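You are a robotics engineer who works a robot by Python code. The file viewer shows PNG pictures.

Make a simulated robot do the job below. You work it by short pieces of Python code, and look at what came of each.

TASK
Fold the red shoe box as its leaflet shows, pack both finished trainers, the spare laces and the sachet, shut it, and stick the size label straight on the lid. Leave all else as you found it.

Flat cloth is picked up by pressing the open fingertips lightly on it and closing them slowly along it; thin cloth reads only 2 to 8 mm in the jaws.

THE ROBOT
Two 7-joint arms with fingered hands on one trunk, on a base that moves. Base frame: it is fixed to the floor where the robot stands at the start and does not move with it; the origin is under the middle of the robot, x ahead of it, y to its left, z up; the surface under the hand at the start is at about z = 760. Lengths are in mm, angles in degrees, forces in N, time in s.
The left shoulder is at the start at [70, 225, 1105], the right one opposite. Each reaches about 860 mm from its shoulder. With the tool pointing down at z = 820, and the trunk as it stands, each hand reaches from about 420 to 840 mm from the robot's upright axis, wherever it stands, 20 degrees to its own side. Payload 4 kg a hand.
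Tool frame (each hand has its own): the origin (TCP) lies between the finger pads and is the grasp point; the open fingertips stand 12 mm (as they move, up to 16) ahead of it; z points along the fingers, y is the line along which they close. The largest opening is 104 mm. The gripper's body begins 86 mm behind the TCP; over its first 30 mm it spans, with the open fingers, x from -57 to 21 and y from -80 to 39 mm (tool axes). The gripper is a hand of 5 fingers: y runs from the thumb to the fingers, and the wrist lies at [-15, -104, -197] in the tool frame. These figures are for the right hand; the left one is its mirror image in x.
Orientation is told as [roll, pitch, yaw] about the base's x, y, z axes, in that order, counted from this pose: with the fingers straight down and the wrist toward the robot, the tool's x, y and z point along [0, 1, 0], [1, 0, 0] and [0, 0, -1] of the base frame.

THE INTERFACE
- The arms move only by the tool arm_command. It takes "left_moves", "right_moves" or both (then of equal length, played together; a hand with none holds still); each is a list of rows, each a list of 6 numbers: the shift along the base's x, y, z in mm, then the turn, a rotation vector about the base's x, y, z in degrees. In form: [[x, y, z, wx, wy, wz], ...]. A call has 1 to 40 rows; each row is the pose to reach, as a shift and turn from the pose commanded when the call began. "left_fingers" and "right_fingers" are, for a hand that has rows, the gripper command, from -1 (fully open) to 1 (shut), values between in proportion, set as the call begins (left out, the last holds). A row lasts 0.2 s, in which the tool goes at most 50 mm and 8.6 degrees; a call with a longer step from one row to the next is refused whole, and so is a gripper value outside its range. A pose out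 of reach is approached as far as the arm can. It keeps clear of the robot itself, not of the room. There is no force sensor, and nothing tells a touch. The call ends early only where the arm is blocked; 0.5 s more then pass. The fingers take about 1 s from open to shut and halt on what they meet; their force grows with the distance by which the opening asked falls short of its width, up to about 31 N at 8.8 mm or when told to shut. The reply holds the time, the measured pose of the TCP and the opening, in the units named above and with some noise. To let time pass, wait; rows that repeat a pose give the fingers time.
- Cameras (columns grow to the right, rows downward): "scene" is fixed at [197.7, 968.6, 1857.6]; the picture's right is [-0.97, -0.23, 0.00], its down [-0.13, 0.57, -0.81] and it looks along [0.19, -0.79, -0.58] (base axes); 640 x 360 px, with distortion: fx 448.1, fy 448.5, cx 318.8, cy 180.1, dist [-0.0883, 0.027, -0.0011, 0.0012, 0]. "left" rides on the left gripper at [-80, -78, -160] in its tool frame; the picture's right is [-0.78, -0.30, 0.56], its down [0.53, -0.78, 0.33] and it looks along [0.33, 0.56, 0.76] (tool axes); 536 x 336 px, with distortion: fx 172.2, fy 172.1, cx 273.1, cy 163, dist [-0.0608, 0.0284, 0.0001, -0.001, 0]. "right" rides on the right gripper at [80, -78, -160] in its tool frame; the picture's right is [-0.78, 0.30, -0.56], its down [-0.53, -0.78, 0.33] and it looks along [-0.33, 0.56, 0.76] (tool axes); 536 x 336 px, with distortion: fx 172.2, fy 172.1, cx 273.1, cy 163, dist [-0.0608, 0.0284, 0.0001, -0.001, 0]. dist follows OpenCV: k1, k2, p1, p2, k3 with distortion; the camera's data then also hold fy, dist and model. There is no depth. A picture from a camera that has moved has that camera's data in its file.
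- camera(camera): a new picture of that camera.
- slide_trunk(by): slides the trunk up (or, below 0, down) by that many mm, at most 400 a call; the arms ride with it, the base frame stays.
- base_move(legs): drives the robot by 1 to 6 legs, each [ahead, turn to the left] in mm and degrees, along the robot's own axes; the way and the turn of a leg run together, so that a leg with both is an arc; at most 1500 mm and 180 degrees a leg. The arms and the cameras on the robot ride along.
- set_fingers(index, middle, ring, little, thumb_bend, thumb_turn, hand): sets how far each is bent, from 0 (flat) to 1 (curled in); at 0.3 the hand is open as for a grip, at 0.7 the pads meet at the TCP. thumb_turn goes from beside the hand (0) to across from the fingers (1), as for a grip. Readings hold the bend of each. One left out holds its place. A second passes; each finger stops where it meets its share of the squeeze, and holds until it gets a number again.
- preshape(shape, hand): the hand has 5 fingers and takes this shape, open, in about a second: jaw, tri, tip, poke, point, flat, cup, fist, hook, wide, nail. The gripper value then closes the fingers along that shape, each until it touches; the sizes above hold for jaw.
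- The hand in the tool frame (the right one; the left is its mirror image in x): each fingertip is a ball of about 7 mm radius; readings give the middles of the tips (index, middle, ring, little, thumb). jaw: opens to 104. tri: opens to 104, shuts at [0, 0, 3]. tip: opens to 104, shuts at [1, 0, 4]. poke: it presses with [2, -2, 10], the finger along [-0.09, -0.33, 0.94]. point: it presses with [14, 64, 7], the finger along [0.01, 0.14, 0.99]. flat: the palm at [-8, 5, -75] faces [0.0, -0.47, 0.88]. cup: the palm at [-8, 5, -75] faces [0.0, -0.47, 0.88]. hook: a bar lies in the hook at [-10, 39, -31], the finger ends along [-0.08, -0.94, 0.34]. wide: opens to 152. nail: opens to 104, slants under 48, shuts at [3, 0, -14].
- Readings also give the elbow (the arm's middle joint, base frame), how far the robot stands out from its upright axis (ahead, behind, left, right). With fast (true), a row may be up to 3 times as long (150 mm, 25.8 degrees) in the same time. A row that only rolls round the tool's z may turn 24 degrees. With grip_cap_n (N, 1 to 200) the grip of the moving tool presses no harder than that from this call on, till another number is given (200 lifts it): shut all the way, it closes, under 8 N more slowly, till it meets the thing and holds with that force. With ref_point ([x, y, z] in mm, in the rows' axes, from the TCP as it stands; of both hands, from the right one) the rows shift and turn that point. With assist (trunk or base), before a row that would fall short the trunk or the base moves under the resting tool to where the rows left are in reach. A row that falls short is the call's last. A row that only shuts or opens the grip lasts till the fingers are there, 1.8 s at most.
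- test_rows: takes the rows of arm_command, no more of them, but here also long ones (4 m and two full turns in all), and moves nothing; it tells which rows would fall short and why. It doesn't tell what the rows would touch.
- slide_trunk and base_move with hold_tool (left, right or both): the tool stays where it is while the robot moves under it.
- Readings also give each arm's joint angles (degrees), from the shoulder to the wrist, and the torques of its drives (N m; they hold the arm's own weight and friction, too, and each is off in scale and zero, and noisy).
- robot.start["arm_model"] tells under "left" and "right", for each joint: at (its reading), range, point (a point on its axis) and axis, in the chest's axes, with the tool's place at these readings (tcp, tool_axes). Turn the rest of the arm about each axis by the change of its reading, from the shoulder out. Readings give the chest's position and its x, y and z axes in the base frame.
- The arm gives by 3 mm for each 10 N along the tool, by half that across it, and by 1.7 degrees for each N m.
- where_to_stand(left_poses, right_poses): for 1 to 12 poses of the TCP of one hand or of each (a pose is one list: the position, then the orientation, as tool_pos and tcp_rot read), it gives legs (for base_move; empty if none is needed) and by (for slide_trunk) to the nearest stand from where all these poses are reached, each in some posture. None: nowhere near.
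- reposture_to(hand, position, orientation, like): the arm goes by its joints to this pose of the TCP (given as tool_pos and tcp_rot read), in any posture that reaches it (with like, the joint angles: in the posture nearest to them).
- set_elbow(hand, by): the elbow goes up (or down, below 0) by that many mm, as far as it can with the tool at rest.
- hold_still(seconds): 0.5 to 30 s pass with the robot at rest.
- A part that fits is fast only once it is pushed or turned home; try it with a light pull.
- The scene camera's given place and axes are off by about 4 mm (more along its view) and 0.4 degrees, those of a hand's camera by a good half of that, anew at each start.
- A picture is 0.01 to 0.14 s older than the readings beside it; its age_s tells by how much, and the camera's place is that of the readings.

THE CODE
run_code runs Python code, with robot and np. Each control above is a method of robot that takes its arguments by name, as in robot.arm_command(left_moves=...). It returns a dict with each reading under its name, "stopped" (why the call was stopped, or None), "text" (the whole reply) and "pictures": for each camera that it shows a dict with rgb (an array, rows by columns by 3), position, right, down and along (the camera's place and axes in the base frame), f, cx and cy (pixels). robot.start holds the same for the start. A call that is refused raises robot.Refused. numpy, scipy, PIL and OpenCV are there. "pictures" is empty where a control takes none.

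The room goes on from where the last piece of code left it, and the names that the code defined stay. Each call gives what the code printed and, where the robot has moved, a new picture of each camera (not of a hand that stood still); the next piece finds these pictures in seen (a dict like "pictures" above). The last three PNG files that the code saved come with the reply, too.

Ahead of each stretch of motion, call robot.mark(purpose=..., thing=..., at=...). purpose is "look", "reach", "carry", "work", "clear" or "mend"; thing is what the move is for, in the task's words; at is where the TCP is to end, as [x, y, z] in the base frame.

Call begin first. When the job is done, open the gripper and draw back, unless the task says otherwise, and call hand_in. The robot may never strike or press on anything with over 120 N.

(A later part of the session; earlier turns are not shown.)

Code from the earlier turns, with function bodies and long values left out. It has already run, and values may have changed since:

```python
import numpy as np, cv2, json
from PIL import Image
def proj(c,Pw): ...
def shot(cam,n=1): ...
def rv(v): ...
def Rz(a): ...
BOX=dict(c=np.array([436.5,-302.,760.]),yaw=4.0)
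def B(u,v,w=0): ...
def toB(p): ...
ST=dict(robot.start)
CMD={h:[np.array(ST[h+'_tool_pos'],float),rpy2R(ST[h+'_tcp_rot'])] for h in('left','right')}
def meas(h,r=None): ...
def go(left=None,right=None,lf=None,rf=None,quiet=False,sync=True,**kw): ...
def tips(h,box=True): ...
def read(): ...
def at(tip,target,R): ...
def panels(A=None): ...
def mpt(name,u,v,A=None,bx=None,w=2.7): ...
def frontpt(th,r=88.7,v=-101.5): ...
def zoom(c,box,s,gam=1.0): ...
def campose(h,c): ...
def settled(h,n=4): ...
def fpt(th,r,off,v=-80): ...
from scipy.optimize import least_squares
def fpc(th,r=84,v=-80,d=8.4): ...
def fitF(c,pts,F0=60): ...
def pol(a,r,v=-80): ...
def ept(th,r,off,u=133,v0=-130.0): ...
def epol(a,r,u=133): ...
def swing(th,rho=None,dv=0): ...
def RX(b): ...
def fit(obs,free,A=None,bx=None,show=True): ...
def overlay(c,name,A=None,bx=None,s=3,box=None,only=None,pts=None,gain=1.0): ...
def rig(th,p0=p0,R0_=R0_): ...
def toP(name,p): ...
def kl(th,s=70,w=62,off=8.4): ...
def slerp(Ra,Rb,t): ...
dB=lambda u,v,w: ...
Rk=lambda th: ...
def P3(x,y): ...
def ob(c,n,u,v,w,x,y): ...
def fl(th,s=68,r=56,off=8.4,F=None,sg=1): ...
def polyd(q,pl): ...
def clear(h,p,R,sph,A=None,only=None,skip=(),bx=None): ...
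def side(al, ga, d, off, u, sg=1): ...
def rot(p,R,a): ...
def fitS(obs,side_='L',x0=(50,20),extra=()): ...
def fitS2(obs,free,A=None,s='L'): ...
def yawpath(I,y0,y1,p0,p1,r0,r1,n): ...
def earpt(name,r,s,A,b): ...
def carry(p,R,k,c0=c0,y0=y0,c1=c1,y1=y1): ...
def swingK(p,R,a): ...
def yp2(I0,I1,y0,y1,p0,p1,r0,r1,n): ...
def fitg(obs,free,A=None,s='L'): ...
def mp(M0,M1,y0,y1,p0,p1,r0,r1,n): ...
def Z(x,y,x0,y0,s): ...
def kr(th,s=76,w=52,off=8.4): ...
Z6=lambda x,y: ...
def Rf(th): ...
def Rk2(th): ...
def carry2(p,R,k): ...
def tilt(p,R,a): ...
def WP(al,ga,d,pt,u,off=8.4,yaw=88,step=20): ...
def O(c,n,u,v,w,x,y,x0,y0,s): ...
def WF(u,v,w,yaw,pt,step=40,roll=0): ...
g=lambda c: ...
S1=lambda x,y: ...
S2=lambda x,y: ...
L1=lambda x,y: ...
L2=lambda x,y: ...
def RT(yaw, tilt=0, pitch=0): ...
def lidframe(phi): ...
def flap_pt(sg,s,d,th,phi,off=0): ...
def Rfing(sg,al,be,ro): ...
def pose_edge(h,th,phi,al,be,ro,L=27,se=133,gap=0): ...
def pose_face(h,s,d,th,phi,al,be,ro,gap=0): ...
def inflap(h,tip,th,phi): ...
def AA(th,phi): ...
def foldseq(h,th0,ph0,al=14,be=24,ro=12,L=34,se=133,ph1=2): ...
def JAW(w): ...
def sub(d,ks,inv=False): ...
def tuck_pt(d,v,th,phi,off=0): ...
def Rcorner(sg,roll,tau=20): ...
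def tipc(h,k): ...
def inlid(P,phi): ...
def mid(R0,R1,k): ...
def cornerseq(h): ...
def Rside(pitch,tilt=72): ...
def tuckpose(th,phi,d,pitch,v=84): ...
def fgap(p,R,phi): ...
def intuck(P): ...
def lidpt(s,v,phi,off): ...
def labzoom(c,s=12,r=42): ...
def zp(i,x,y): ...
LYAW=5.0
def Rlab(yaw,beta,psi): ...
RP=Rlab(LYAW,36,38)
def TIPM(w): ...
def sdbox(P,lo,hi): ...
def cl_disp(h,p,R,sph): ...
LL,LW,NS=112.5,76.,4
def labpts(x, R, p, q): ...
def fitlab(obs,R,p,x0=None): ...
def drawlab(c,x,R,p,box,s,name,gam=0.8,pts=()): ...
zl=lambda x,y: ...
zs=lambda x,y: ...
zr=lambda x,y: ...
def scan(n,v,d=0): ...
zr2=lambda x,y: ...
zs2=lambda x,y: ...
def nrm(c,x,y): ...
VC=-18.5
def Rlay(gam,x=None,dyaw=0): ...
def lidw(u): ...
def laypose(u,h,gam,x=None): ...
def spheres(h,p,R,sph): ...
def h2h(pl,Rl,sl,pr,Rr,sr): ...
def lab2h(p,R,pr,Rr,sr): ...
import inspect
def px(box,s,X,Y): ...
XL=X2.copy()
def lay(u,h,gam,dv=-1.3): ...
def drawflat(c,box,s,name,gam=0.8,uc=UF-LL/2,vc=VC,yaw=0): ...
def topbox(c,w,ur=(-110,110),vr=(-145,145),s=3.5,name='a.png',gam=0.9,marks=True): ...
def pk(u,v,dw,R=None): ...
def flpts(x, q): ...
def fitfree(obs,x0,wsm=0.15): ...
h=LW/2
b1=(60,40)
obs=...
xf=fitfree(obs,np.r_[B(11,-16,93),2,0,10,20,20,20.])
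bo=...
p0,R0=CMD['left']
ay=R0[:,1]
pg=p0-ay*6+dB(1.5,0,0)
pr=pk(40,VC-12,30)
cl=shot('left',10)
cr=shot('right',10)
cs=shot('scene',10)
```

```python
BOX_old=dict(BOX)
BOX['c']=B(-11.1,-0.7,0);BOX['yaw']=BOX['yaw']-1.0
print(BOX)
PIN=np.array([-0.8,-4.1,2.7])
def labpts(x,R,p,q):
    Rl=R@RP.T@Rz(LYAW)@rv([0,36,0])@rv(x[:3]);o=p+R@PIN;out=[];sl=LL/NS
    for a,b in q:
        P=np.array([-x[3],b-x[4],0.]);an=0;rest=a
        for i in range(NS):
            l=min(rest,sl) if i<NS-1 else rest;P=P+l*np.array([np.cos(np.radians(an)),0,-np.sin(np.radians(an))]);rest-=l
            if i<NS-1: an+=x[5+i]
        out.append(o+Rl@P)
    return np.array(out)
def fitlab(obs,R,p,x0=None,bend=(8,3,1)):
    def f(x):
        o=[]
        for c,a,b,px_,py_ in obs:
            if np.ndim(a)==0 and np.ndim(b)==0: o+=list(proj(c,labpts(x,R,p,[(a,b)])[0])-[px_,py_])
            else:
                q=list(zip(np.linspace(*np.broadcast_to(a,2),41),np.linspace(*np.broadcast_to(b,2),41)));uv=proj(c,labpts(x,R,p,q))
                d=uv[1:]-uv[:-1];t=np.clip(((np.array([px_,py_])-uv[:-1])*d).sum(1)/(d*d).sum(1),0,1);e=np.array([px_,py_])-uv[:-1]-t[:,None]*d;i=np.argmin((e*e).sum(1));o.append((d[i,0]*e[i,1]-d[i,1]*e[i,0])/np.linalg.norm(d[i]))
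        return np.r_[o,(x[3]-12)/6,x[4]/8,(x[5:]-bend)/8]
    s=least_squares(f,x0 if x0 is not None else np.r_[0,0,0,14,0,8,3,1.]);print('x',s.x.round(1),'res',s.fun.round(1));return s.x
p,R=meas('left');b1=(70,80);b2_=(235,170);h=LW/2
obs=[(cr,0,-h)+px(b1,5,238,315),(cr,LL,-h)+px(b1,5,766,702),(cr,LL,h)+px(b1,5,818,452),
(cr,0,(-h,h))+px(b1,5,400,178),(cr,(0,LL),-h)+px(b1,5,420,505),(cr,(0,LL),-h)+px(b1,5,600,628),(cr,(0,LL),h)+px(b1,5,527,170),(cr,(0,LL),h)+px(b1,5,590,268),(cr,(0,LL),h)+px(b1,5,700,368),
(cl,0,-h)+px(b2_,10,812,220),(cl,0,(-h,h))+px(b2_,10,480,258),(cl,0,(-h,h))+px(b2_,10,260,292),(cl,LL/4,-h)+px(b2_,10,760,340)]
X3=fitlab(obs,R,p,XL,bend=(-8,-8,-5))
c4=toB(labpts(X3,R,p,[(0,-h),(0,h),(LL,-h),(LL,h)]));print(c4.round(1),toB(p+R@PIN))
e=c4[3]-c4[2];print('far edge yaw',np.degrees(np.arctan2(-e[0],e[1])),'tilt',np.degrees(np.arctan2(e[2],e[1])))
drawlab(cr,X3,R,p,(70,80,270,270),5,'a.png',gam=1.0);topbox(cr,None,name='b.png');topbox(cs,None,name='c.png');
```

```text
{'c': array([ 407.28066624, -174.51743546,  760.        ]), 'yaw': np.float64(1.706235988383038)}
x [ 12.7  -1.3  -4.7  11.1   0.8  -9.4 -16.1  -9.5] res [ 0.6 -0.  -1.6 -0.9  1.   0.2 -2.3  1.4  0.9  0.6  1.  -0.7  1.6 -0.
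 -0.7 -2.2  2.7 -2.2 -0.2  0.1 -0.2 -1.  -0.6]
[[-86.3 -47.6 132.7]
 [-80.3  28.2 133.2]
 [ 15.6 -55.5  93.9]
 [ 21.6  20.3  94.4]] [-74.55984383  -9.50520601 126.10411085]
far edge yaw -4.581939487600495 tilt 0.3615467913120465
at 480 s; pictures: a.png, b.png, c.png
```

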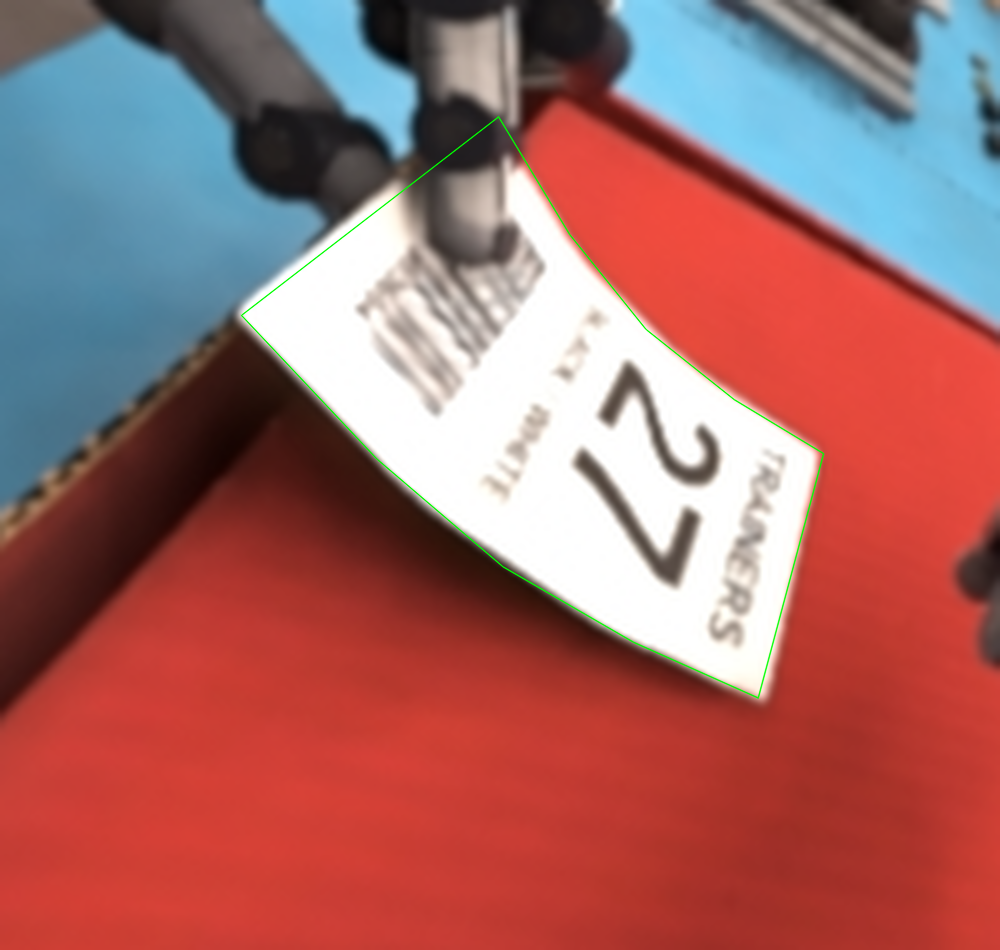

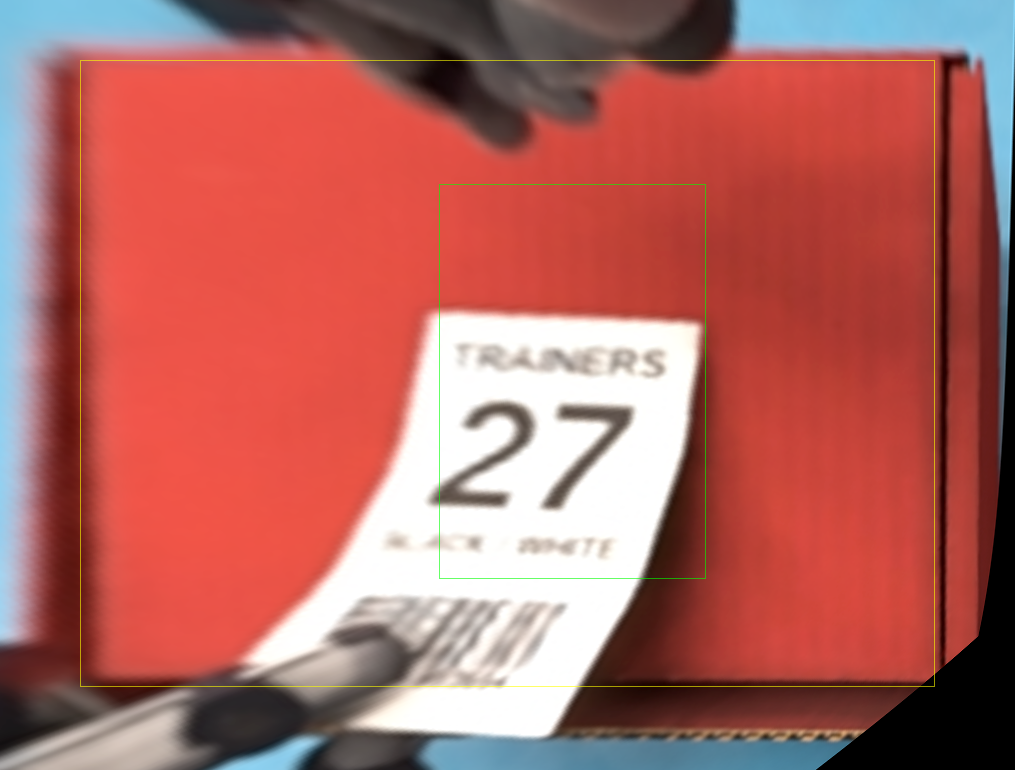

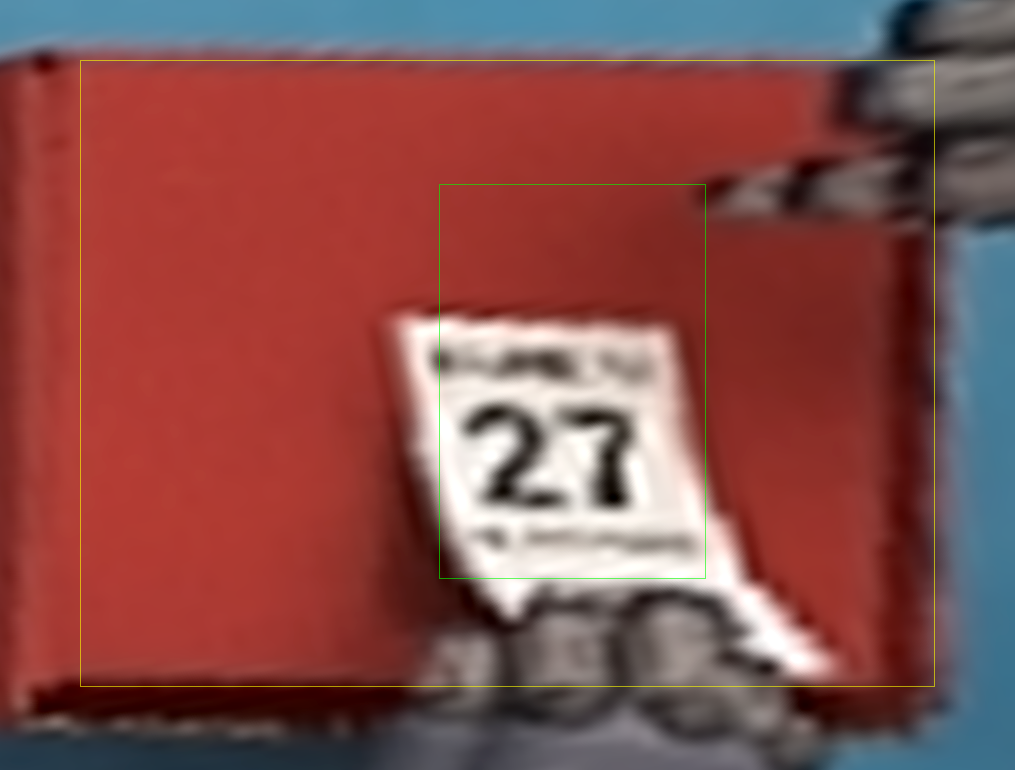

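```python
NS=3
obs=[(cr,0,-h)+px(b1,5,238,315),(cr,LL,-h)+px(b1,5,766,702),(cr,LL,h)+px(b1,5,818,452),
(cr,0,(-h,h))+px(b1,5,400,178),(cr,LL/3,-h)+px(b1,5,420,505),(cr,2*LL/3,-h)+px(b1,5,600,628),(cr,(0,LL),h)+px(b1,5,527,170),(cr,LL/3,h)+px(b1,5,590,268),(cr,2*LL/3,h)+px(b1,5,700,368),
(cl,0,-h)+px(b2_,10,812,220),(cl,0,(-h,h))+px(b2_,10,480,258),(cl,0,(-h,h))+px(b2_,10,260,292),(cl,LL/3,-h)+px(b2_,10,760,340)]
X3=fitlab(obs,R,p,XL[:7],bend=(-12,-12))
c4=toB(labpts(X3,R,p,[(0,-h),(0,h),(LL,-h),(LL,h),(LL/3,0),(2*LL/3,0)]));print(c4.round(1),toB(p+R@PIN))
e=c4[3]-c4[2];print('far edge yaw',np.degrees(np.arctan2(-e[0],e[1])),'tilt',np.degrees(np.arctan2(e[2],e[1])))
drawlab(cr,X3,R,p,(70,80,270,270),5,'a.png',gam=1.0);
```

```text
x [ 11.6  -3.9  -4.5  11.3   1.3 -15.5 -13.2] res [ 0.4  0.5 -1.  -1.1  0.4  0.2 -1.7  0.7 -1.2 -0.5 -2.  -0.1  0.1 -0.2
  0.7  1.6  2.1 -0.2 -0.4 -1.6  1.4 -0.9 -0.1  0.2 -0.4 -0.2]
[[-86.2 -48.2 132.8]
 [-81.5  27.7 132.6]
 [ 16.4 -54.7  93.4]
 [ 21.2  21.2  93.2]
 [-53.4 -12.2 110.8]
 [-18.3 -14.4  97.9]] [-74.55984383  -9.50520601 126.10411085]
far edge yaw -3.5695795533225883 tilt -0.1552275186858634
at 480 s; pictures: a.png
```

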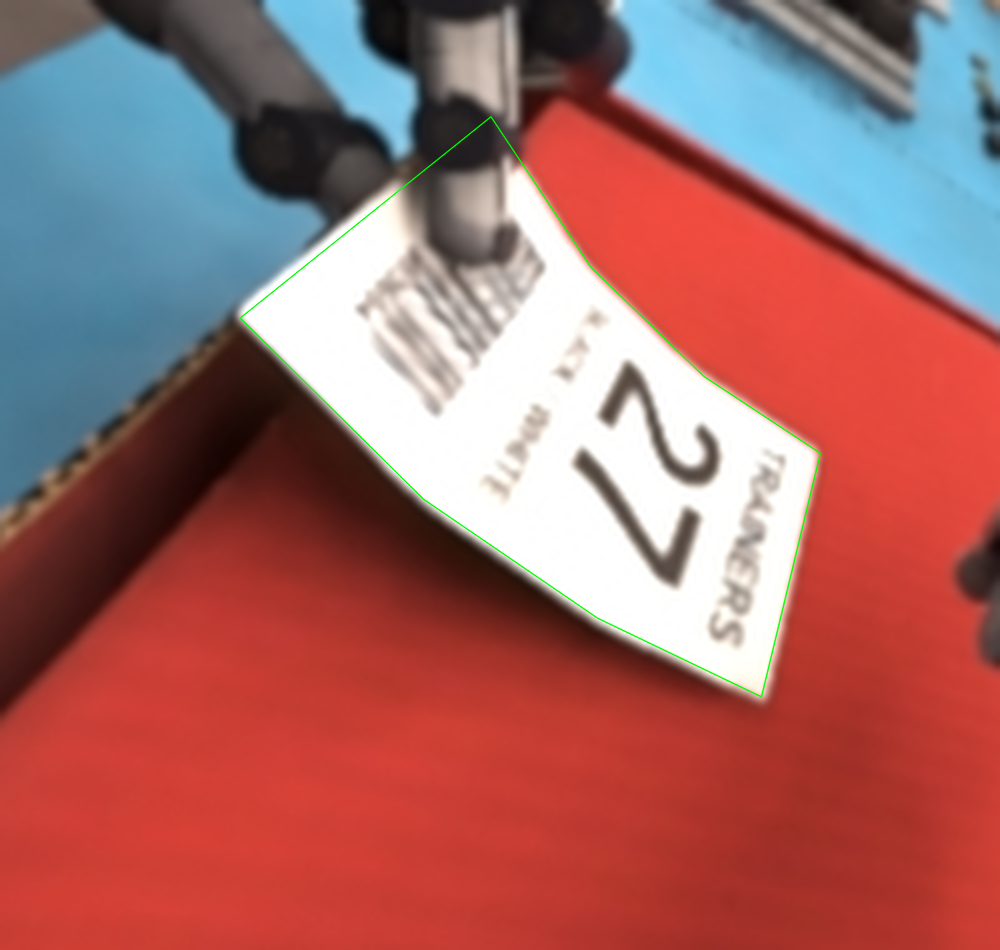

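```python
p0,R0=CMD['left']
R1=Rz(2.8)@R0
err=np.array([0.6,0.9,-1.5])
def lay2(u,v,h_,R_): return at(PIN,B(u-err[0],v-err[1],lidw(u)+h_-err[2]),R_),R_
vp=VC+1.3-0.8
lp=[lay2(-68,-10,50,R0),lay2(-58,-11.5,68,mid(R0,R1,0.2)),lay2(-47,-13.5,80,mid(R0,R1,0.6)),lay2(-29,-16.5,84,R1),lay2(-13,vp,82,R1)]
rp=[pk(44,-52,34),pk(48,-72,36),pk(49,-78,36),pk(49,-78,36),pk(49,-78,36)]
robot.mark(purpose="mend",thing="size label (back over its place)",at=[round(float(v),1) for v in lp[-1][0]])
go(left=lp,right=rp)
print(ST['left_fingertips'],ST['left_gripper_width'])
cl=shot('left',10);cr=shot('right',10);cs=shot('scene',10)
p,R=meas('left');X4=np.r_[X3[:5],13,3]
print(toB(labpts(X4,R,p,[(0,-h),(0,h),(LL,-h),(LL,h)])).round(1))
drawlab(cl,X4,R,p,(235,175,325,245),11,'a.png',gam=0.7)
drawlab(cr,X4,R,p,(180,50,300,200),6,'b.png',gam=1.0)
drawlab(cs,X4,R,p,(305,185,355,230),18,'c.png',gam=1.0);
```

```text
left box [-11.2 -14.4 179.7] pos [ 396.5 -189.2  939.7] rpy [-48.3, -49.2, 19.4] err [ 1.5  1.6 -0.1] 0.1 w 0.0 q [12, 23, -62, 121, 117, 47, -75] elb [57, 175, 878]
right box [ 51.1 -82.2 136.9] pos [ 460.8 -255.2  896.9] rpy [0.0, -22.1, 82.7] err [-0.5 -0.8 -1. ] 0.1 w 0.0 q [33, 41, -32, 98, 97, -65, -53] elb [194, -585, 976]
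[[-2.2, 2.3, 3.9], [9.1, -1.9, -54.1], [24.9, -5.8, -61.5], [35.8, -6.6, -66.7], [-0.3, -10.3, 3.5]] 0.0
[[-21.9 -56.5 182.7]
 [-20.8  19.5 182.2]
 [ 56.4 -58.  103. ]
 [ 57.5  18.  102.6]]
at 482 s; pictures: scene, right, left, a.png, b.png, c.png
```

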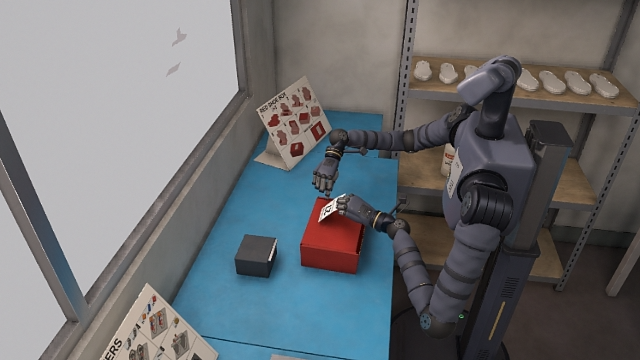

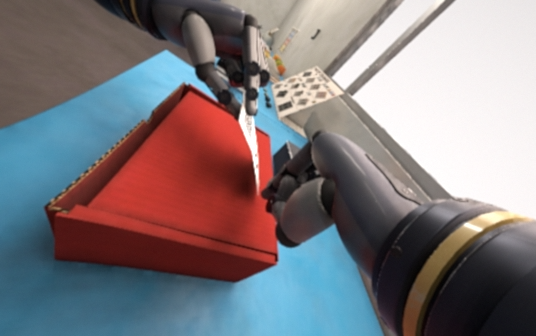

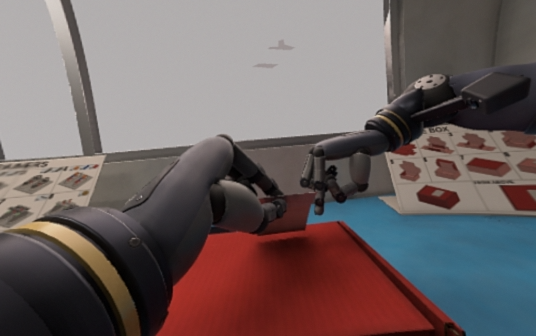

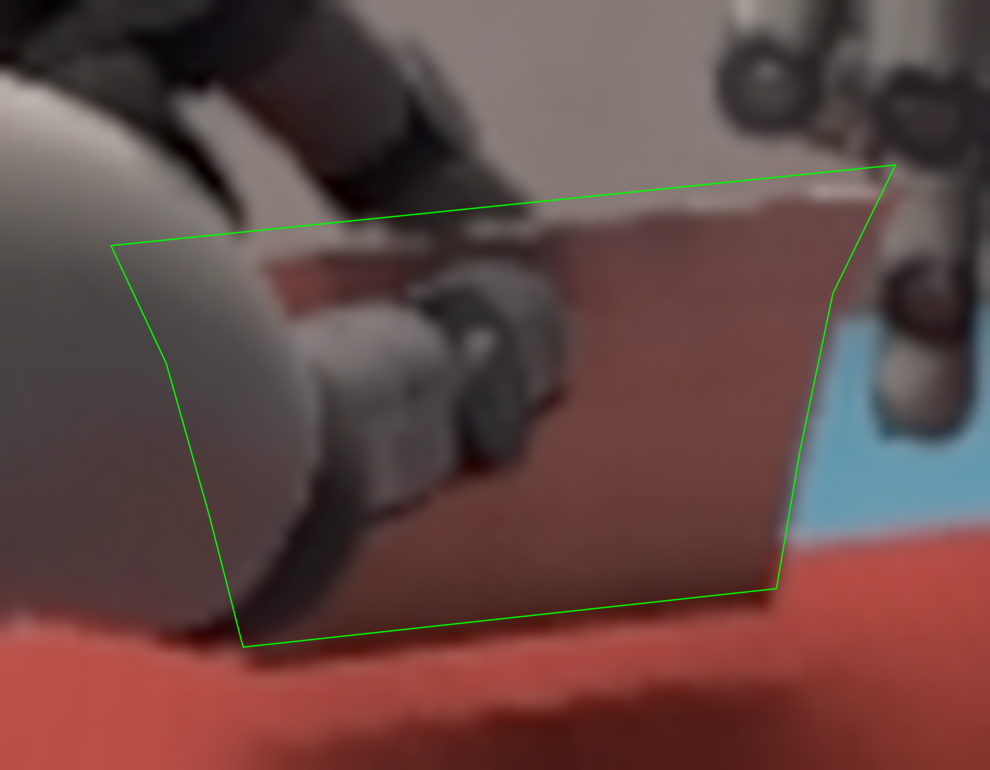

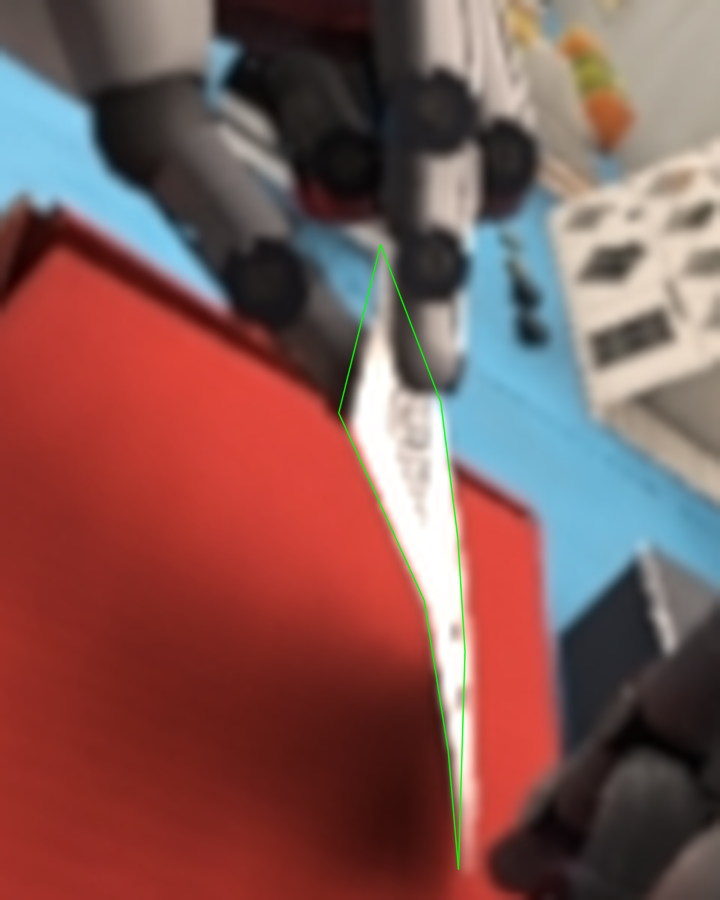

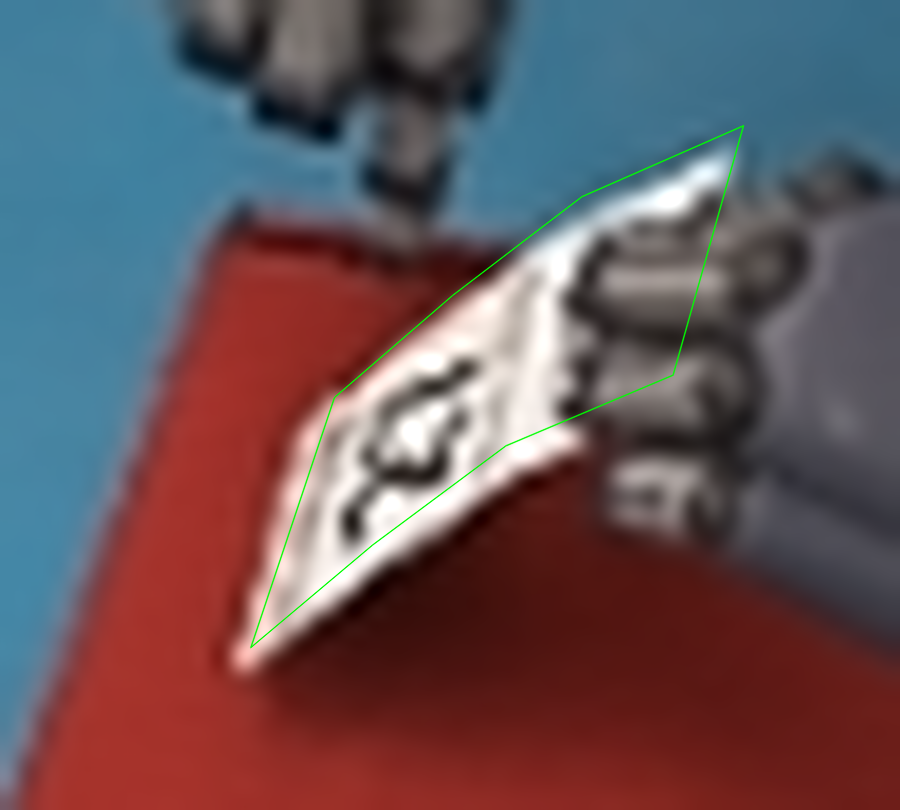

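```python
bl=(235,175);br=(180,50);bs=(305,185);PIN=np.array([-1.2,-4.0,3.7])
obs=[(cl,0,-h)+px(bl,11,905,188),(cl,LL,-h)+px(bl,11,770,603),(cl,LL,h)+px(bl,11,245,668),
 (cl,0,(-h,h))+px(bl,11,280,256),(cl,0,(-h,h))+px(bl,11,520,230),(cl,0,(-h,h))+px(bl,11,720,207),
 (cl,(0,LL),-h)+px(bl,11,836,322),(cl,(0,LL),-h)+px(bl,11,797,470),
 (cr,0,-h)+px(br,6,352,425),(cr,LL,-h)+px(br,6,470,872),(cr,LL,h)+px(br,6,474,660),(cr,0,(-h,h))+px(br,6,372,320),
 (cr,(0,LL),-h)+px(br,6,432,612),(cr,(0,LL),-h)+px(br,6,455,750),(cr,(0,LL),h)+px(br,6,452,440),
 (cs,LL,h)+px(bs,18,240,660),(cs,0,-h)+px(bs,18,740,138),(cs,LL,-h)+px(bs,18,315,398)]
X5=fitlab(obs,R,p,X4,bend=(12,3))
c4=toB(labpts(X5,R,p,[(0,-h),(0,h),(LL,-h),(LL,h),(LL/3,0),(2*LL/3,0)]));print(c4.round(1),toB(p+R@PIN))
e=c4[3]-c4[2];print('far edge yaw',np.degrees(np.arctan2(-e[0],e[1])),'tilt',np.degrees(np.arctan2(e[2],e[1])))
```

```text
x [11.5 -5.4 -4.4  8.4  0.9 15.3  3. ] res [-1.1 -0.9  0.3 -1.   0.1 -1.6 -1.3 -1.2 -1.  -1.2 -0.3 -0.7  1.6 -1.2
  1.  -1.  -0.1 -0.1  0.4 -0.1 -0.  -0.1 -0.4 -0.7 -0.4  0.3  0.3 -0.6
  0.1  0.4  0. ]
[[-18.9 -57.  180.6]
 [-18.   19.  180.2]
 [ 59.2 -58.2 101.1]
 [ 60.   17.8 100.8]
 [ 12.5 -19.4 159.3]
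 [ 36.8 -19.8 130.7]] [-11.49192473 -18.18167232 175.64916399]
far edge yaw -0.6329024603576042 tilt -0.24459063472615367
at 482 s; pictures: none, as the robot has not moved
```

```python
R2=Rz(0.6)@R1
err=np.array([0.8,1.4,-1.0]);vp=-18.2+0.3
lp=[lay2(-13.8,vp,76,R2),lay2(-23.7,vp,66,R2),lay2(-32.3,vp,54,R2),lay2(-37.9,vp,42,R2),lay2(-40.6,vp,31,R2),lay2(-41.5,vp,24,R2),lay2(-41.7,vp,22,R2)]
for p_,R_ in lp[-2:]: print(clear('left',p_,R_,{**TIPM(1.5),'tt':(0,-10.5,3,7)}))
rp=[pk(49,-77,36),pk(48,-73,36),pk(46,-64,35),pk(43,-51,33),pk(41,-36,29),pk(39,-24,24),pk(38.5,VC+1.5,20)]
robot.mark(purpose="mend",thing="size label (lay it on the lid again)",at=[round(float(v),1) for v in lp[-1][0]])
go(left=lp,right=rp)
print(ST['left_fingertips'],ST['left_gripper_width'],tips('left')[[0,4]],tips('right')[0])
cl=shot('left',4);cr=shot('right',4);cs=shot('scene',6)
topbox(cr,None,name='a.png');topbox(cs,None,name='b.png');Image.fromarray(zoom(cl,(235,170,335,240),10,0.6)).save('c.png')
```

```text
(13, 'tm', 'F')
(11, 'tm', 'F')
left box [-41.1 -14.4 118.2] pos [ 366.6 -190.1  878.2] rpy [-48.2, -49.1, 19.8] err [ 1.1  1.1 -0.8] 0.1 w 0.0 q [5, 24, -65, 114, 100, 46, -61] elb [20, 180, 874]
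right box [ 39.3 -18.2 121.8] pos [ 447.1 -191.5  881.8] rpy [0.0, -22.1, 82.7] err [-1.8  2.3  0. ] 0.1 w 0.0 q [34, 35, -39, 99, 89, -60, -47] elb [205, -554, 960]
[[-1.6, 0.4, 3.0], [9.2, -2.8, -54.9], [24.6, -5.7, -62.4], [36.6, -7.3, -68.3], [-0.3, -10.3, 3.5]] 0.0 [[-39.3 -17.2 118. ]
 [-45.1 -18.6 109. ]] [ 36.  -16.8 119. ]
at 484 s; pictures: scene, right, left, a.png, b.png, c.png
```

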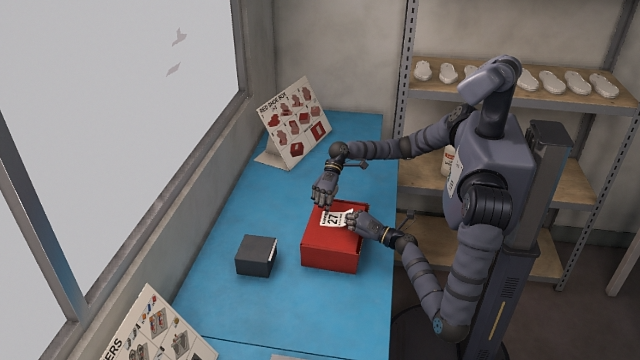

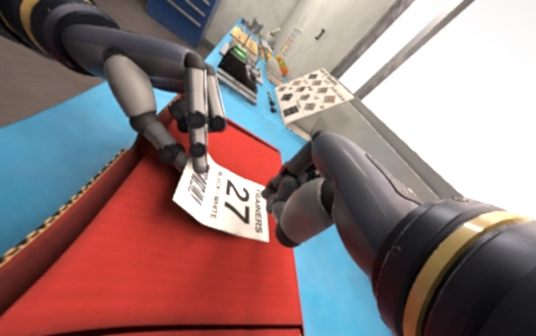

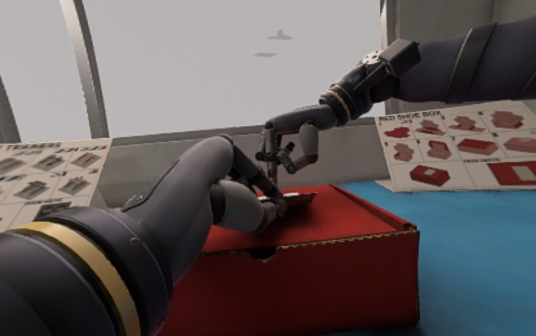

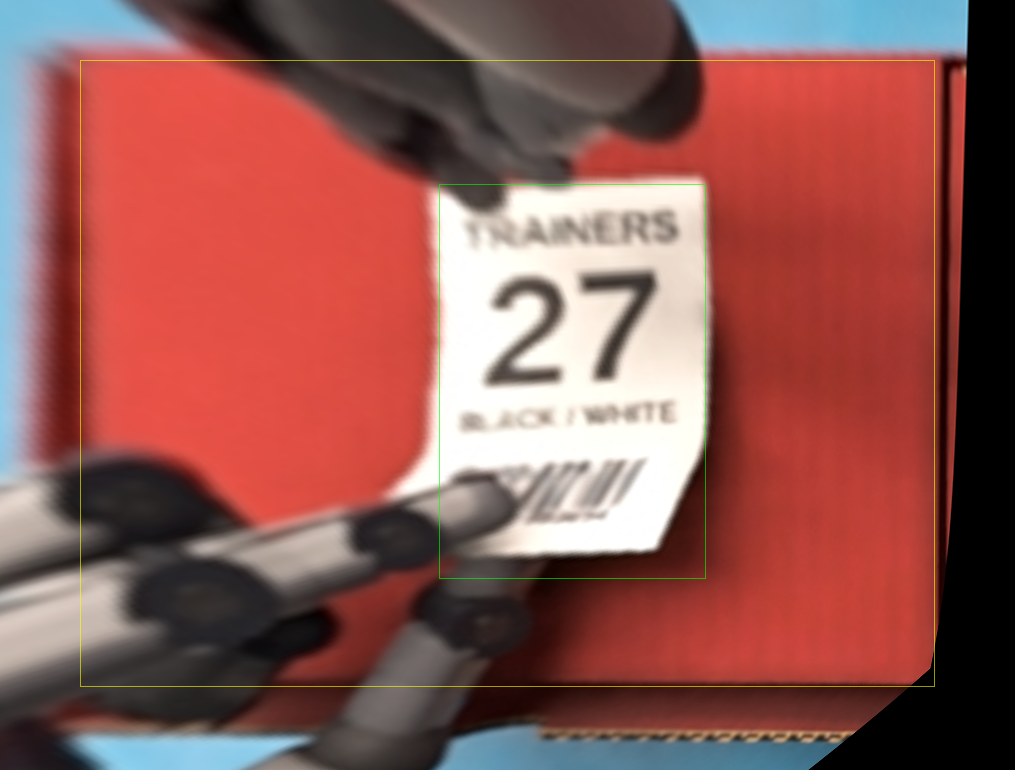

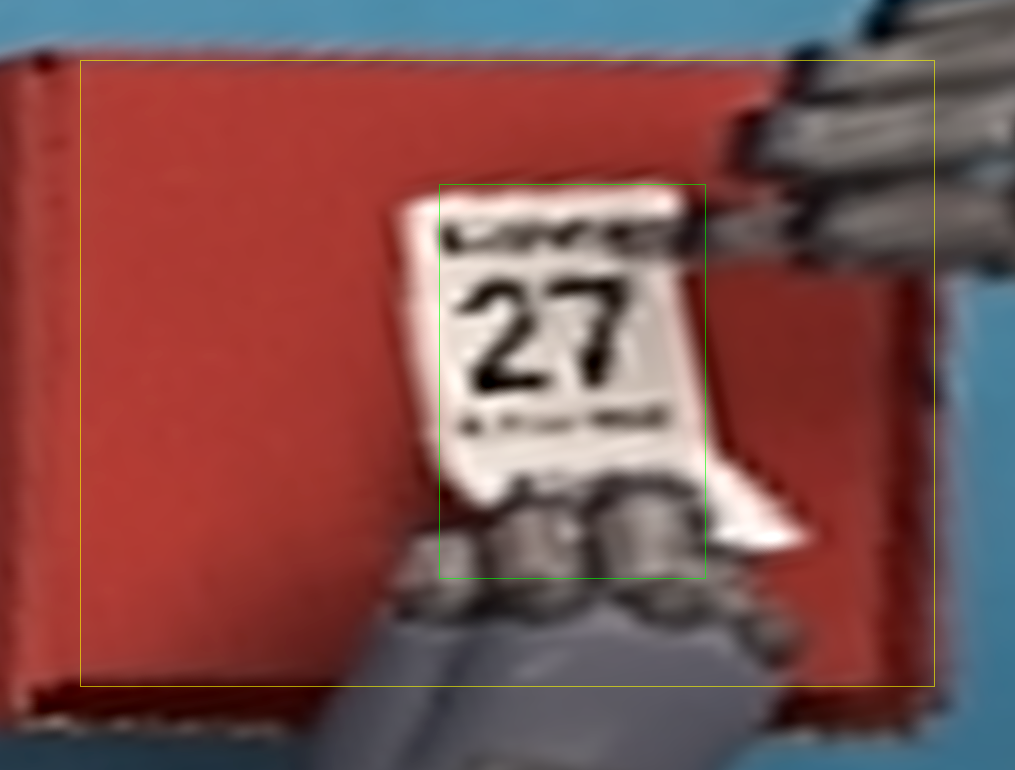

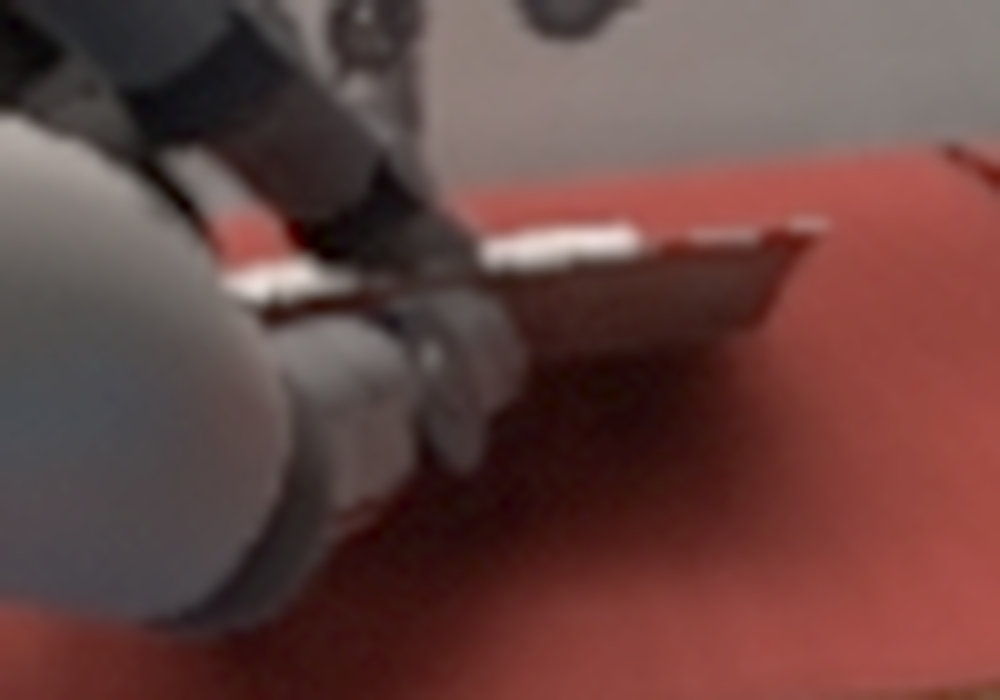

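```python
p0,R0=CMD['left'];cf=B(57,-17.5,93)
def swing(a): return (cf+Rz(a)@(p0-cf),Rz(a)@R0)
lp=[swing(-1.3),swing(-2.6)]
robot.mark(purpose="work",thing="size label (square it)",at=[round(float(v),1) for v in lp[-1][0]])
go(left=lp)
cr=shot('right',6);cs=shot('scene',8)
topbox(cr,None,name='a.png');topbox(cs,None,name='b.png');print(ST['left_fingertips'])
```

```text
left box [-40.8 -10.7 118.4] pos [ 366.8 -186.4  878.4] rpy [-48.2, -49.0, 17.5] err [ 1.2  0.3 -0.6] 0.3 w 0.0 q [6, 26, -65, 115, 101, 44, -59] elb [24, 189, 879]
[[-1.6, 0.4, 3.0], [9.2, -2.8, -54.9], [24.6, -5.7, -62.4], [36.6, -7.3, -68.3], [-0.3, -10.3, 3.5]]
at 485 s; pictures: scene, left, a.png, b.png
```

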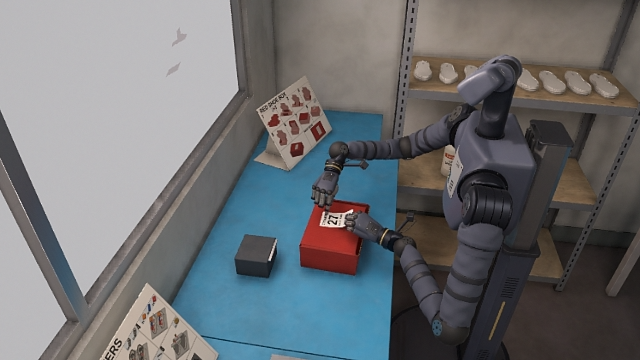

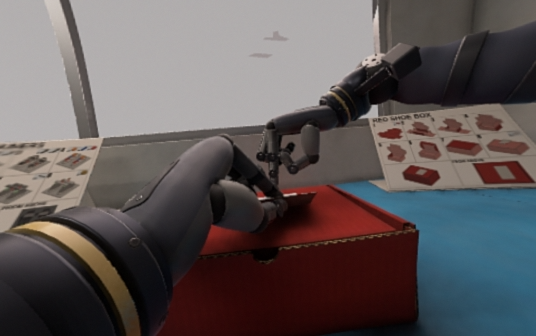

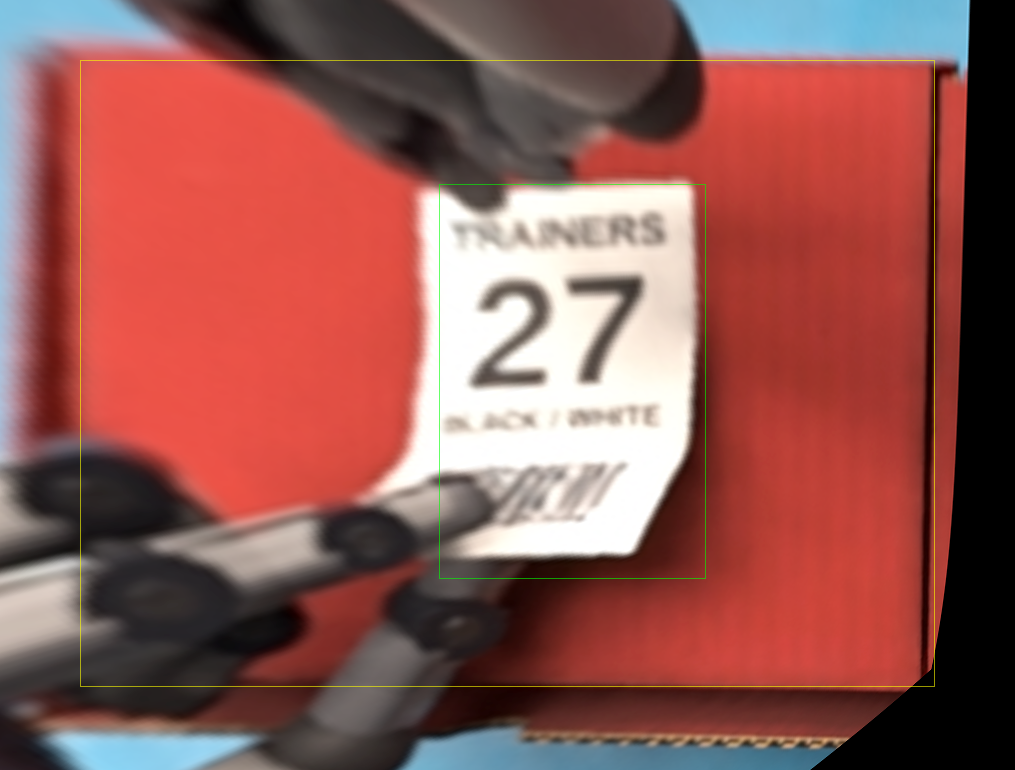

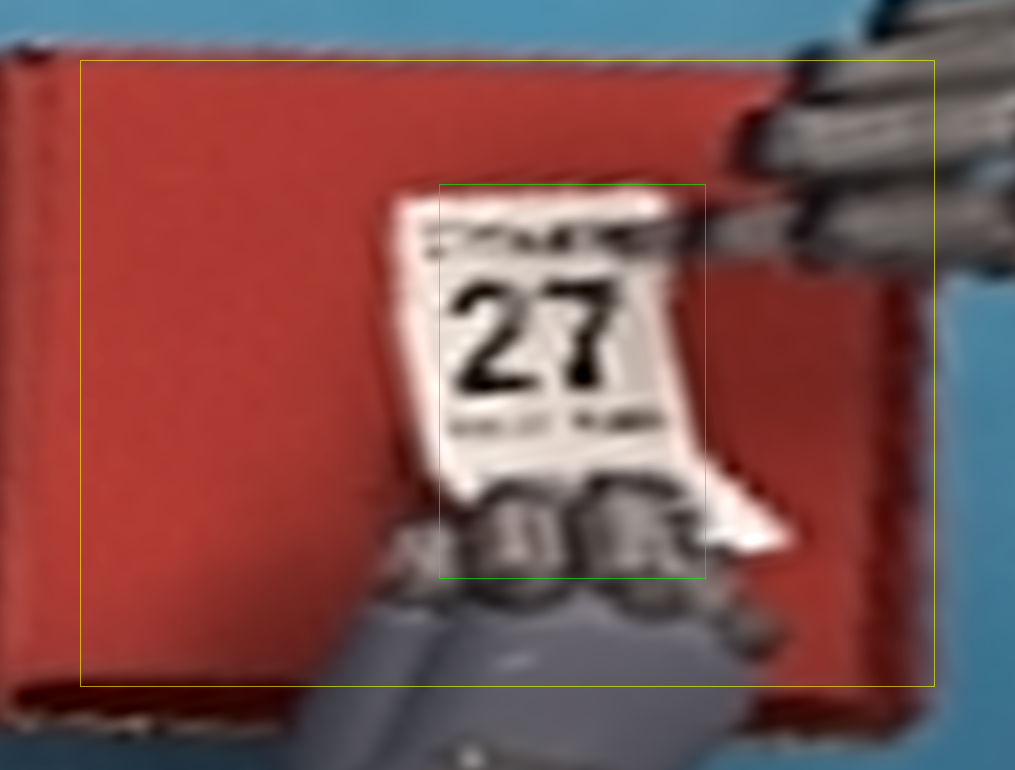

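```python
cr=shot('right',16)
s=3.5;ur=(-110,110);vr=(-145,145)
im=topbox(cr,None,name='a.png',gam=1.0,marks=False).astype(float)
def edge_rows(ch,cols,r0,r1,sign):
    pts=[]
    for c_ in cols:
        pr_=im[r0:r1,c_-3:c_+4,ch].mean(1);g_=sign*np.gradient(cv2.GaussianBlur(pr_[:,None],(1,7),1.5)[:,0]);i=np.argmax(g_);lo,hi=max(0,i-5),min(len(g_),i+6);w_=np.clip(g_[lo:hi],0,None)**2
        pts.append((c_,r0+(np.arange(lo,hi)*w_).sum()/w_.sum()))
    pts=np.array(pts);k=np.polyfit(pts[:,0],pts[:,1],1);return -np.degrees(np.arctan(k[0])),np.polyval(k,560),np.std(pts[:,1]-np.polyval(k,pts[:,0]))
def edge_cols(ch,rows,c0,c1,sign):
    pts=[]
    for r_ in rows:
        pr_=im[r_-3:r_+4,c0:c1,ch].mean(0);g_=sign*np.gradient(cv2.GaussianBlur(pr_[:,None],(1,7),1.5)[:,0]);i=np.argmax(g_);lo,hi=max(0,i-5),min(len(g_),i+6);w_=np.clip(g_[lo:hi],0,None)**2
        pts.append((r_,c0+(np.arange(lo,hi)*w_).sum()/w_.sum()))
    pts=np.array(pts);k=np.polyfit(pts[:,0],pts[:,1],1);return np.degrees(np.arctan(k[0])),np.polyval(k,250),np.std(pts[:,1]-np.polyval(k,pts[:,0]))
print('back edge',edge_rows(2,list(range(70,170,8))+list(range(720,920,8)),25,85,-1))
print('front edge',edge_rows(0,list(range(600,880,8)),670,705,-1))
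print('lid right',edge_cols(0,range(90,650,10),905,945,-1))
print('label far',edge_rows(1,list(range(585,685,5)),165,200,1))
print('label right far strip',edge_cols(1,range(195,305,5),675,715,-1))
print('label left far strip',edge_cols(1,range(200,305,5),405,445,1))
print('label near',edge_rows(1,list(range(530,625,5)),540,570,-1))
```

```text
back edge (np.float64(-0.9203748057076043), np.float64(54.2298161860657), np.float64(1.393010656097376))
front edge (np.float64(-1.074507413273493), np.float64(683.5305983055134), np.float64(0.17195735576168925))
lid right (np.float64(-0.12527929482434266), np.float64(926.8256658552386), np.float64(4.9321043071123665))
label far (np.float64(2.0048732665474422), np.float64(186.0730777865833), np.float64(0.7052052970131008))
label right far strip (np.float64(1.9890810989604064), np.float64(693.9440728477756), np.float64(0.2634218619088631))
label left far strip (np.float64(2.3351363929170392), np.float64(421.4728190974299), np.float64(0.7154827302545737))
label near (np.float64(1.2098179115523828), np.float64(554.9772308508933), np.float64(0.33845567909393176))
at 485 s; pictures: a.png
```

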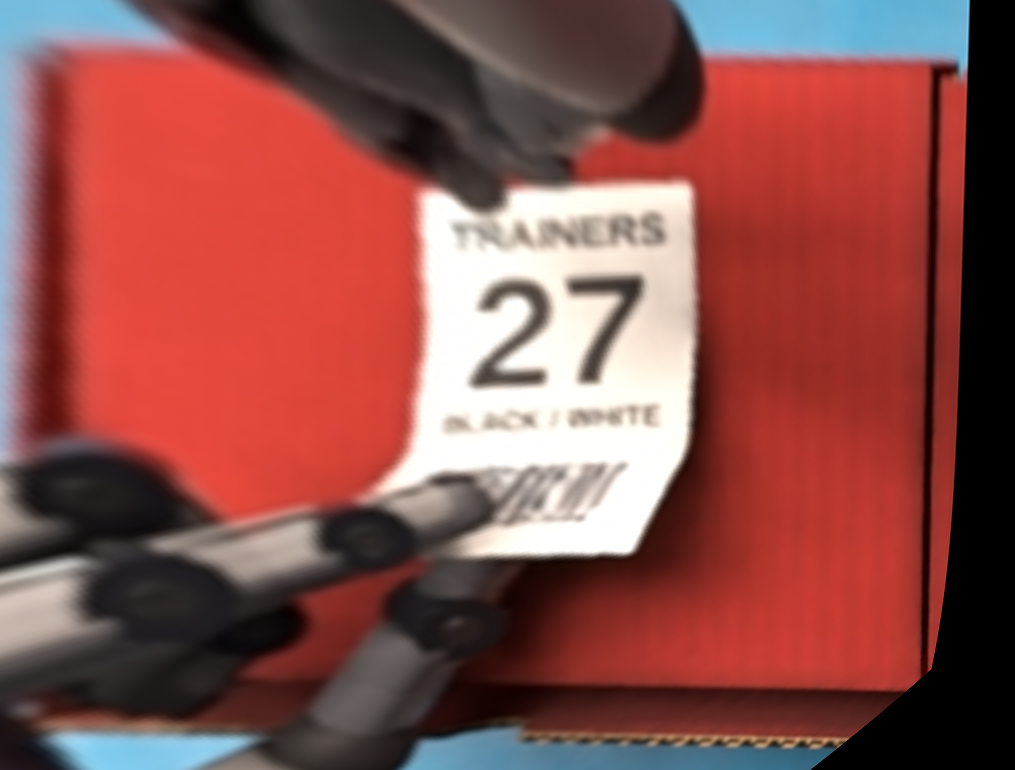

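```python
BOX['c']=B(-0.7,4.2,0);BOX['yaw']=BOX['yaw']-0.75
p,R=meas('left');print(toB(p+R@PIN))
p0,R0=CMD['left'];vp=toB(p+R@PIN)[1];err=toB(p)-toB(p0);print(err)
def tilt(a,R_): return rv(dB(0,a,0))@R_
rp=[pk(36,-45,20),pk(32,-74,14),pk(30,-82,3),pk(30,-82,-3.5)]
robot.mark(purpose="mend",thing="lid (hold it while the label is lifted)",at=[round(float(v),1) for v in rp[-1][0]])
go(right=rp)
lp=[lay2(-37.5,vp,30,tilt(3,R0)),lay2(-32,vp,39.5,tilt(7,R0)),lay2(-27,vp,46,tilt(10,R0)),lay2(-27,vp,50,tilt(11,R0)),lay2(-27.5,vp,53,tilt(11,R0))]
robot.mark(purpose="mend",thing="size label (peel its far end up to square it)",at=[round(float(v),1) for v in lp[-1][0]])
go(left=lp,lf=1,grip_cap_n=8)
print(ST['left_fingertips'],tips('left')[[0,4]])
cl=shot('left',6);cr=shot('right',8);cs=shot('scene',8)
topbox(cr,None,name='a.png');Image.fromarray(zoom(cr,(140,60,300,240),5,1.0)).save('b.png');Image.fromarray(zoom(cl,(235,170,335,240),10,0.6)).save('c.png')
```

```text
[-40.28385635 -19.21612721 114.3501    ]
[ 1.23929249  0.31522927 -0.64499385]
right box [ 30.4 -84.3 100.3] pos [ 438.3 -254.1  860.3] rpy [0.0, -22.3, 82.6] err [-2.2  1.1  2.1] 0.3 w 0.0 q [28, 42, -33, 99, 96, -61, -57] elb [173, -591, 965]
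left box [-28.1 -15.9 148.2] pos [ 378.6 -186.7  908.2] rpy [-44.5, -38.9, 14.9] err [-0.5 -0.2 -1.5] 0.4 w 0.0 q [11, 25, -63, 124, 131, 50, -80] elb [56, 191, 882]
[[-1.6, 0.4, 3.0], [8.4, -2.7, -58.1], [25.1, -3.8, -65.0], [37.3, -5.7, -70.0], [-0.5, -9.5, 3.0]] [[-26.4 -18.8 147.7]
 [-33.6 -19.8 140.8]]
at 487 s; pictures: scene, right, left, a.png, b.png, c.png
```

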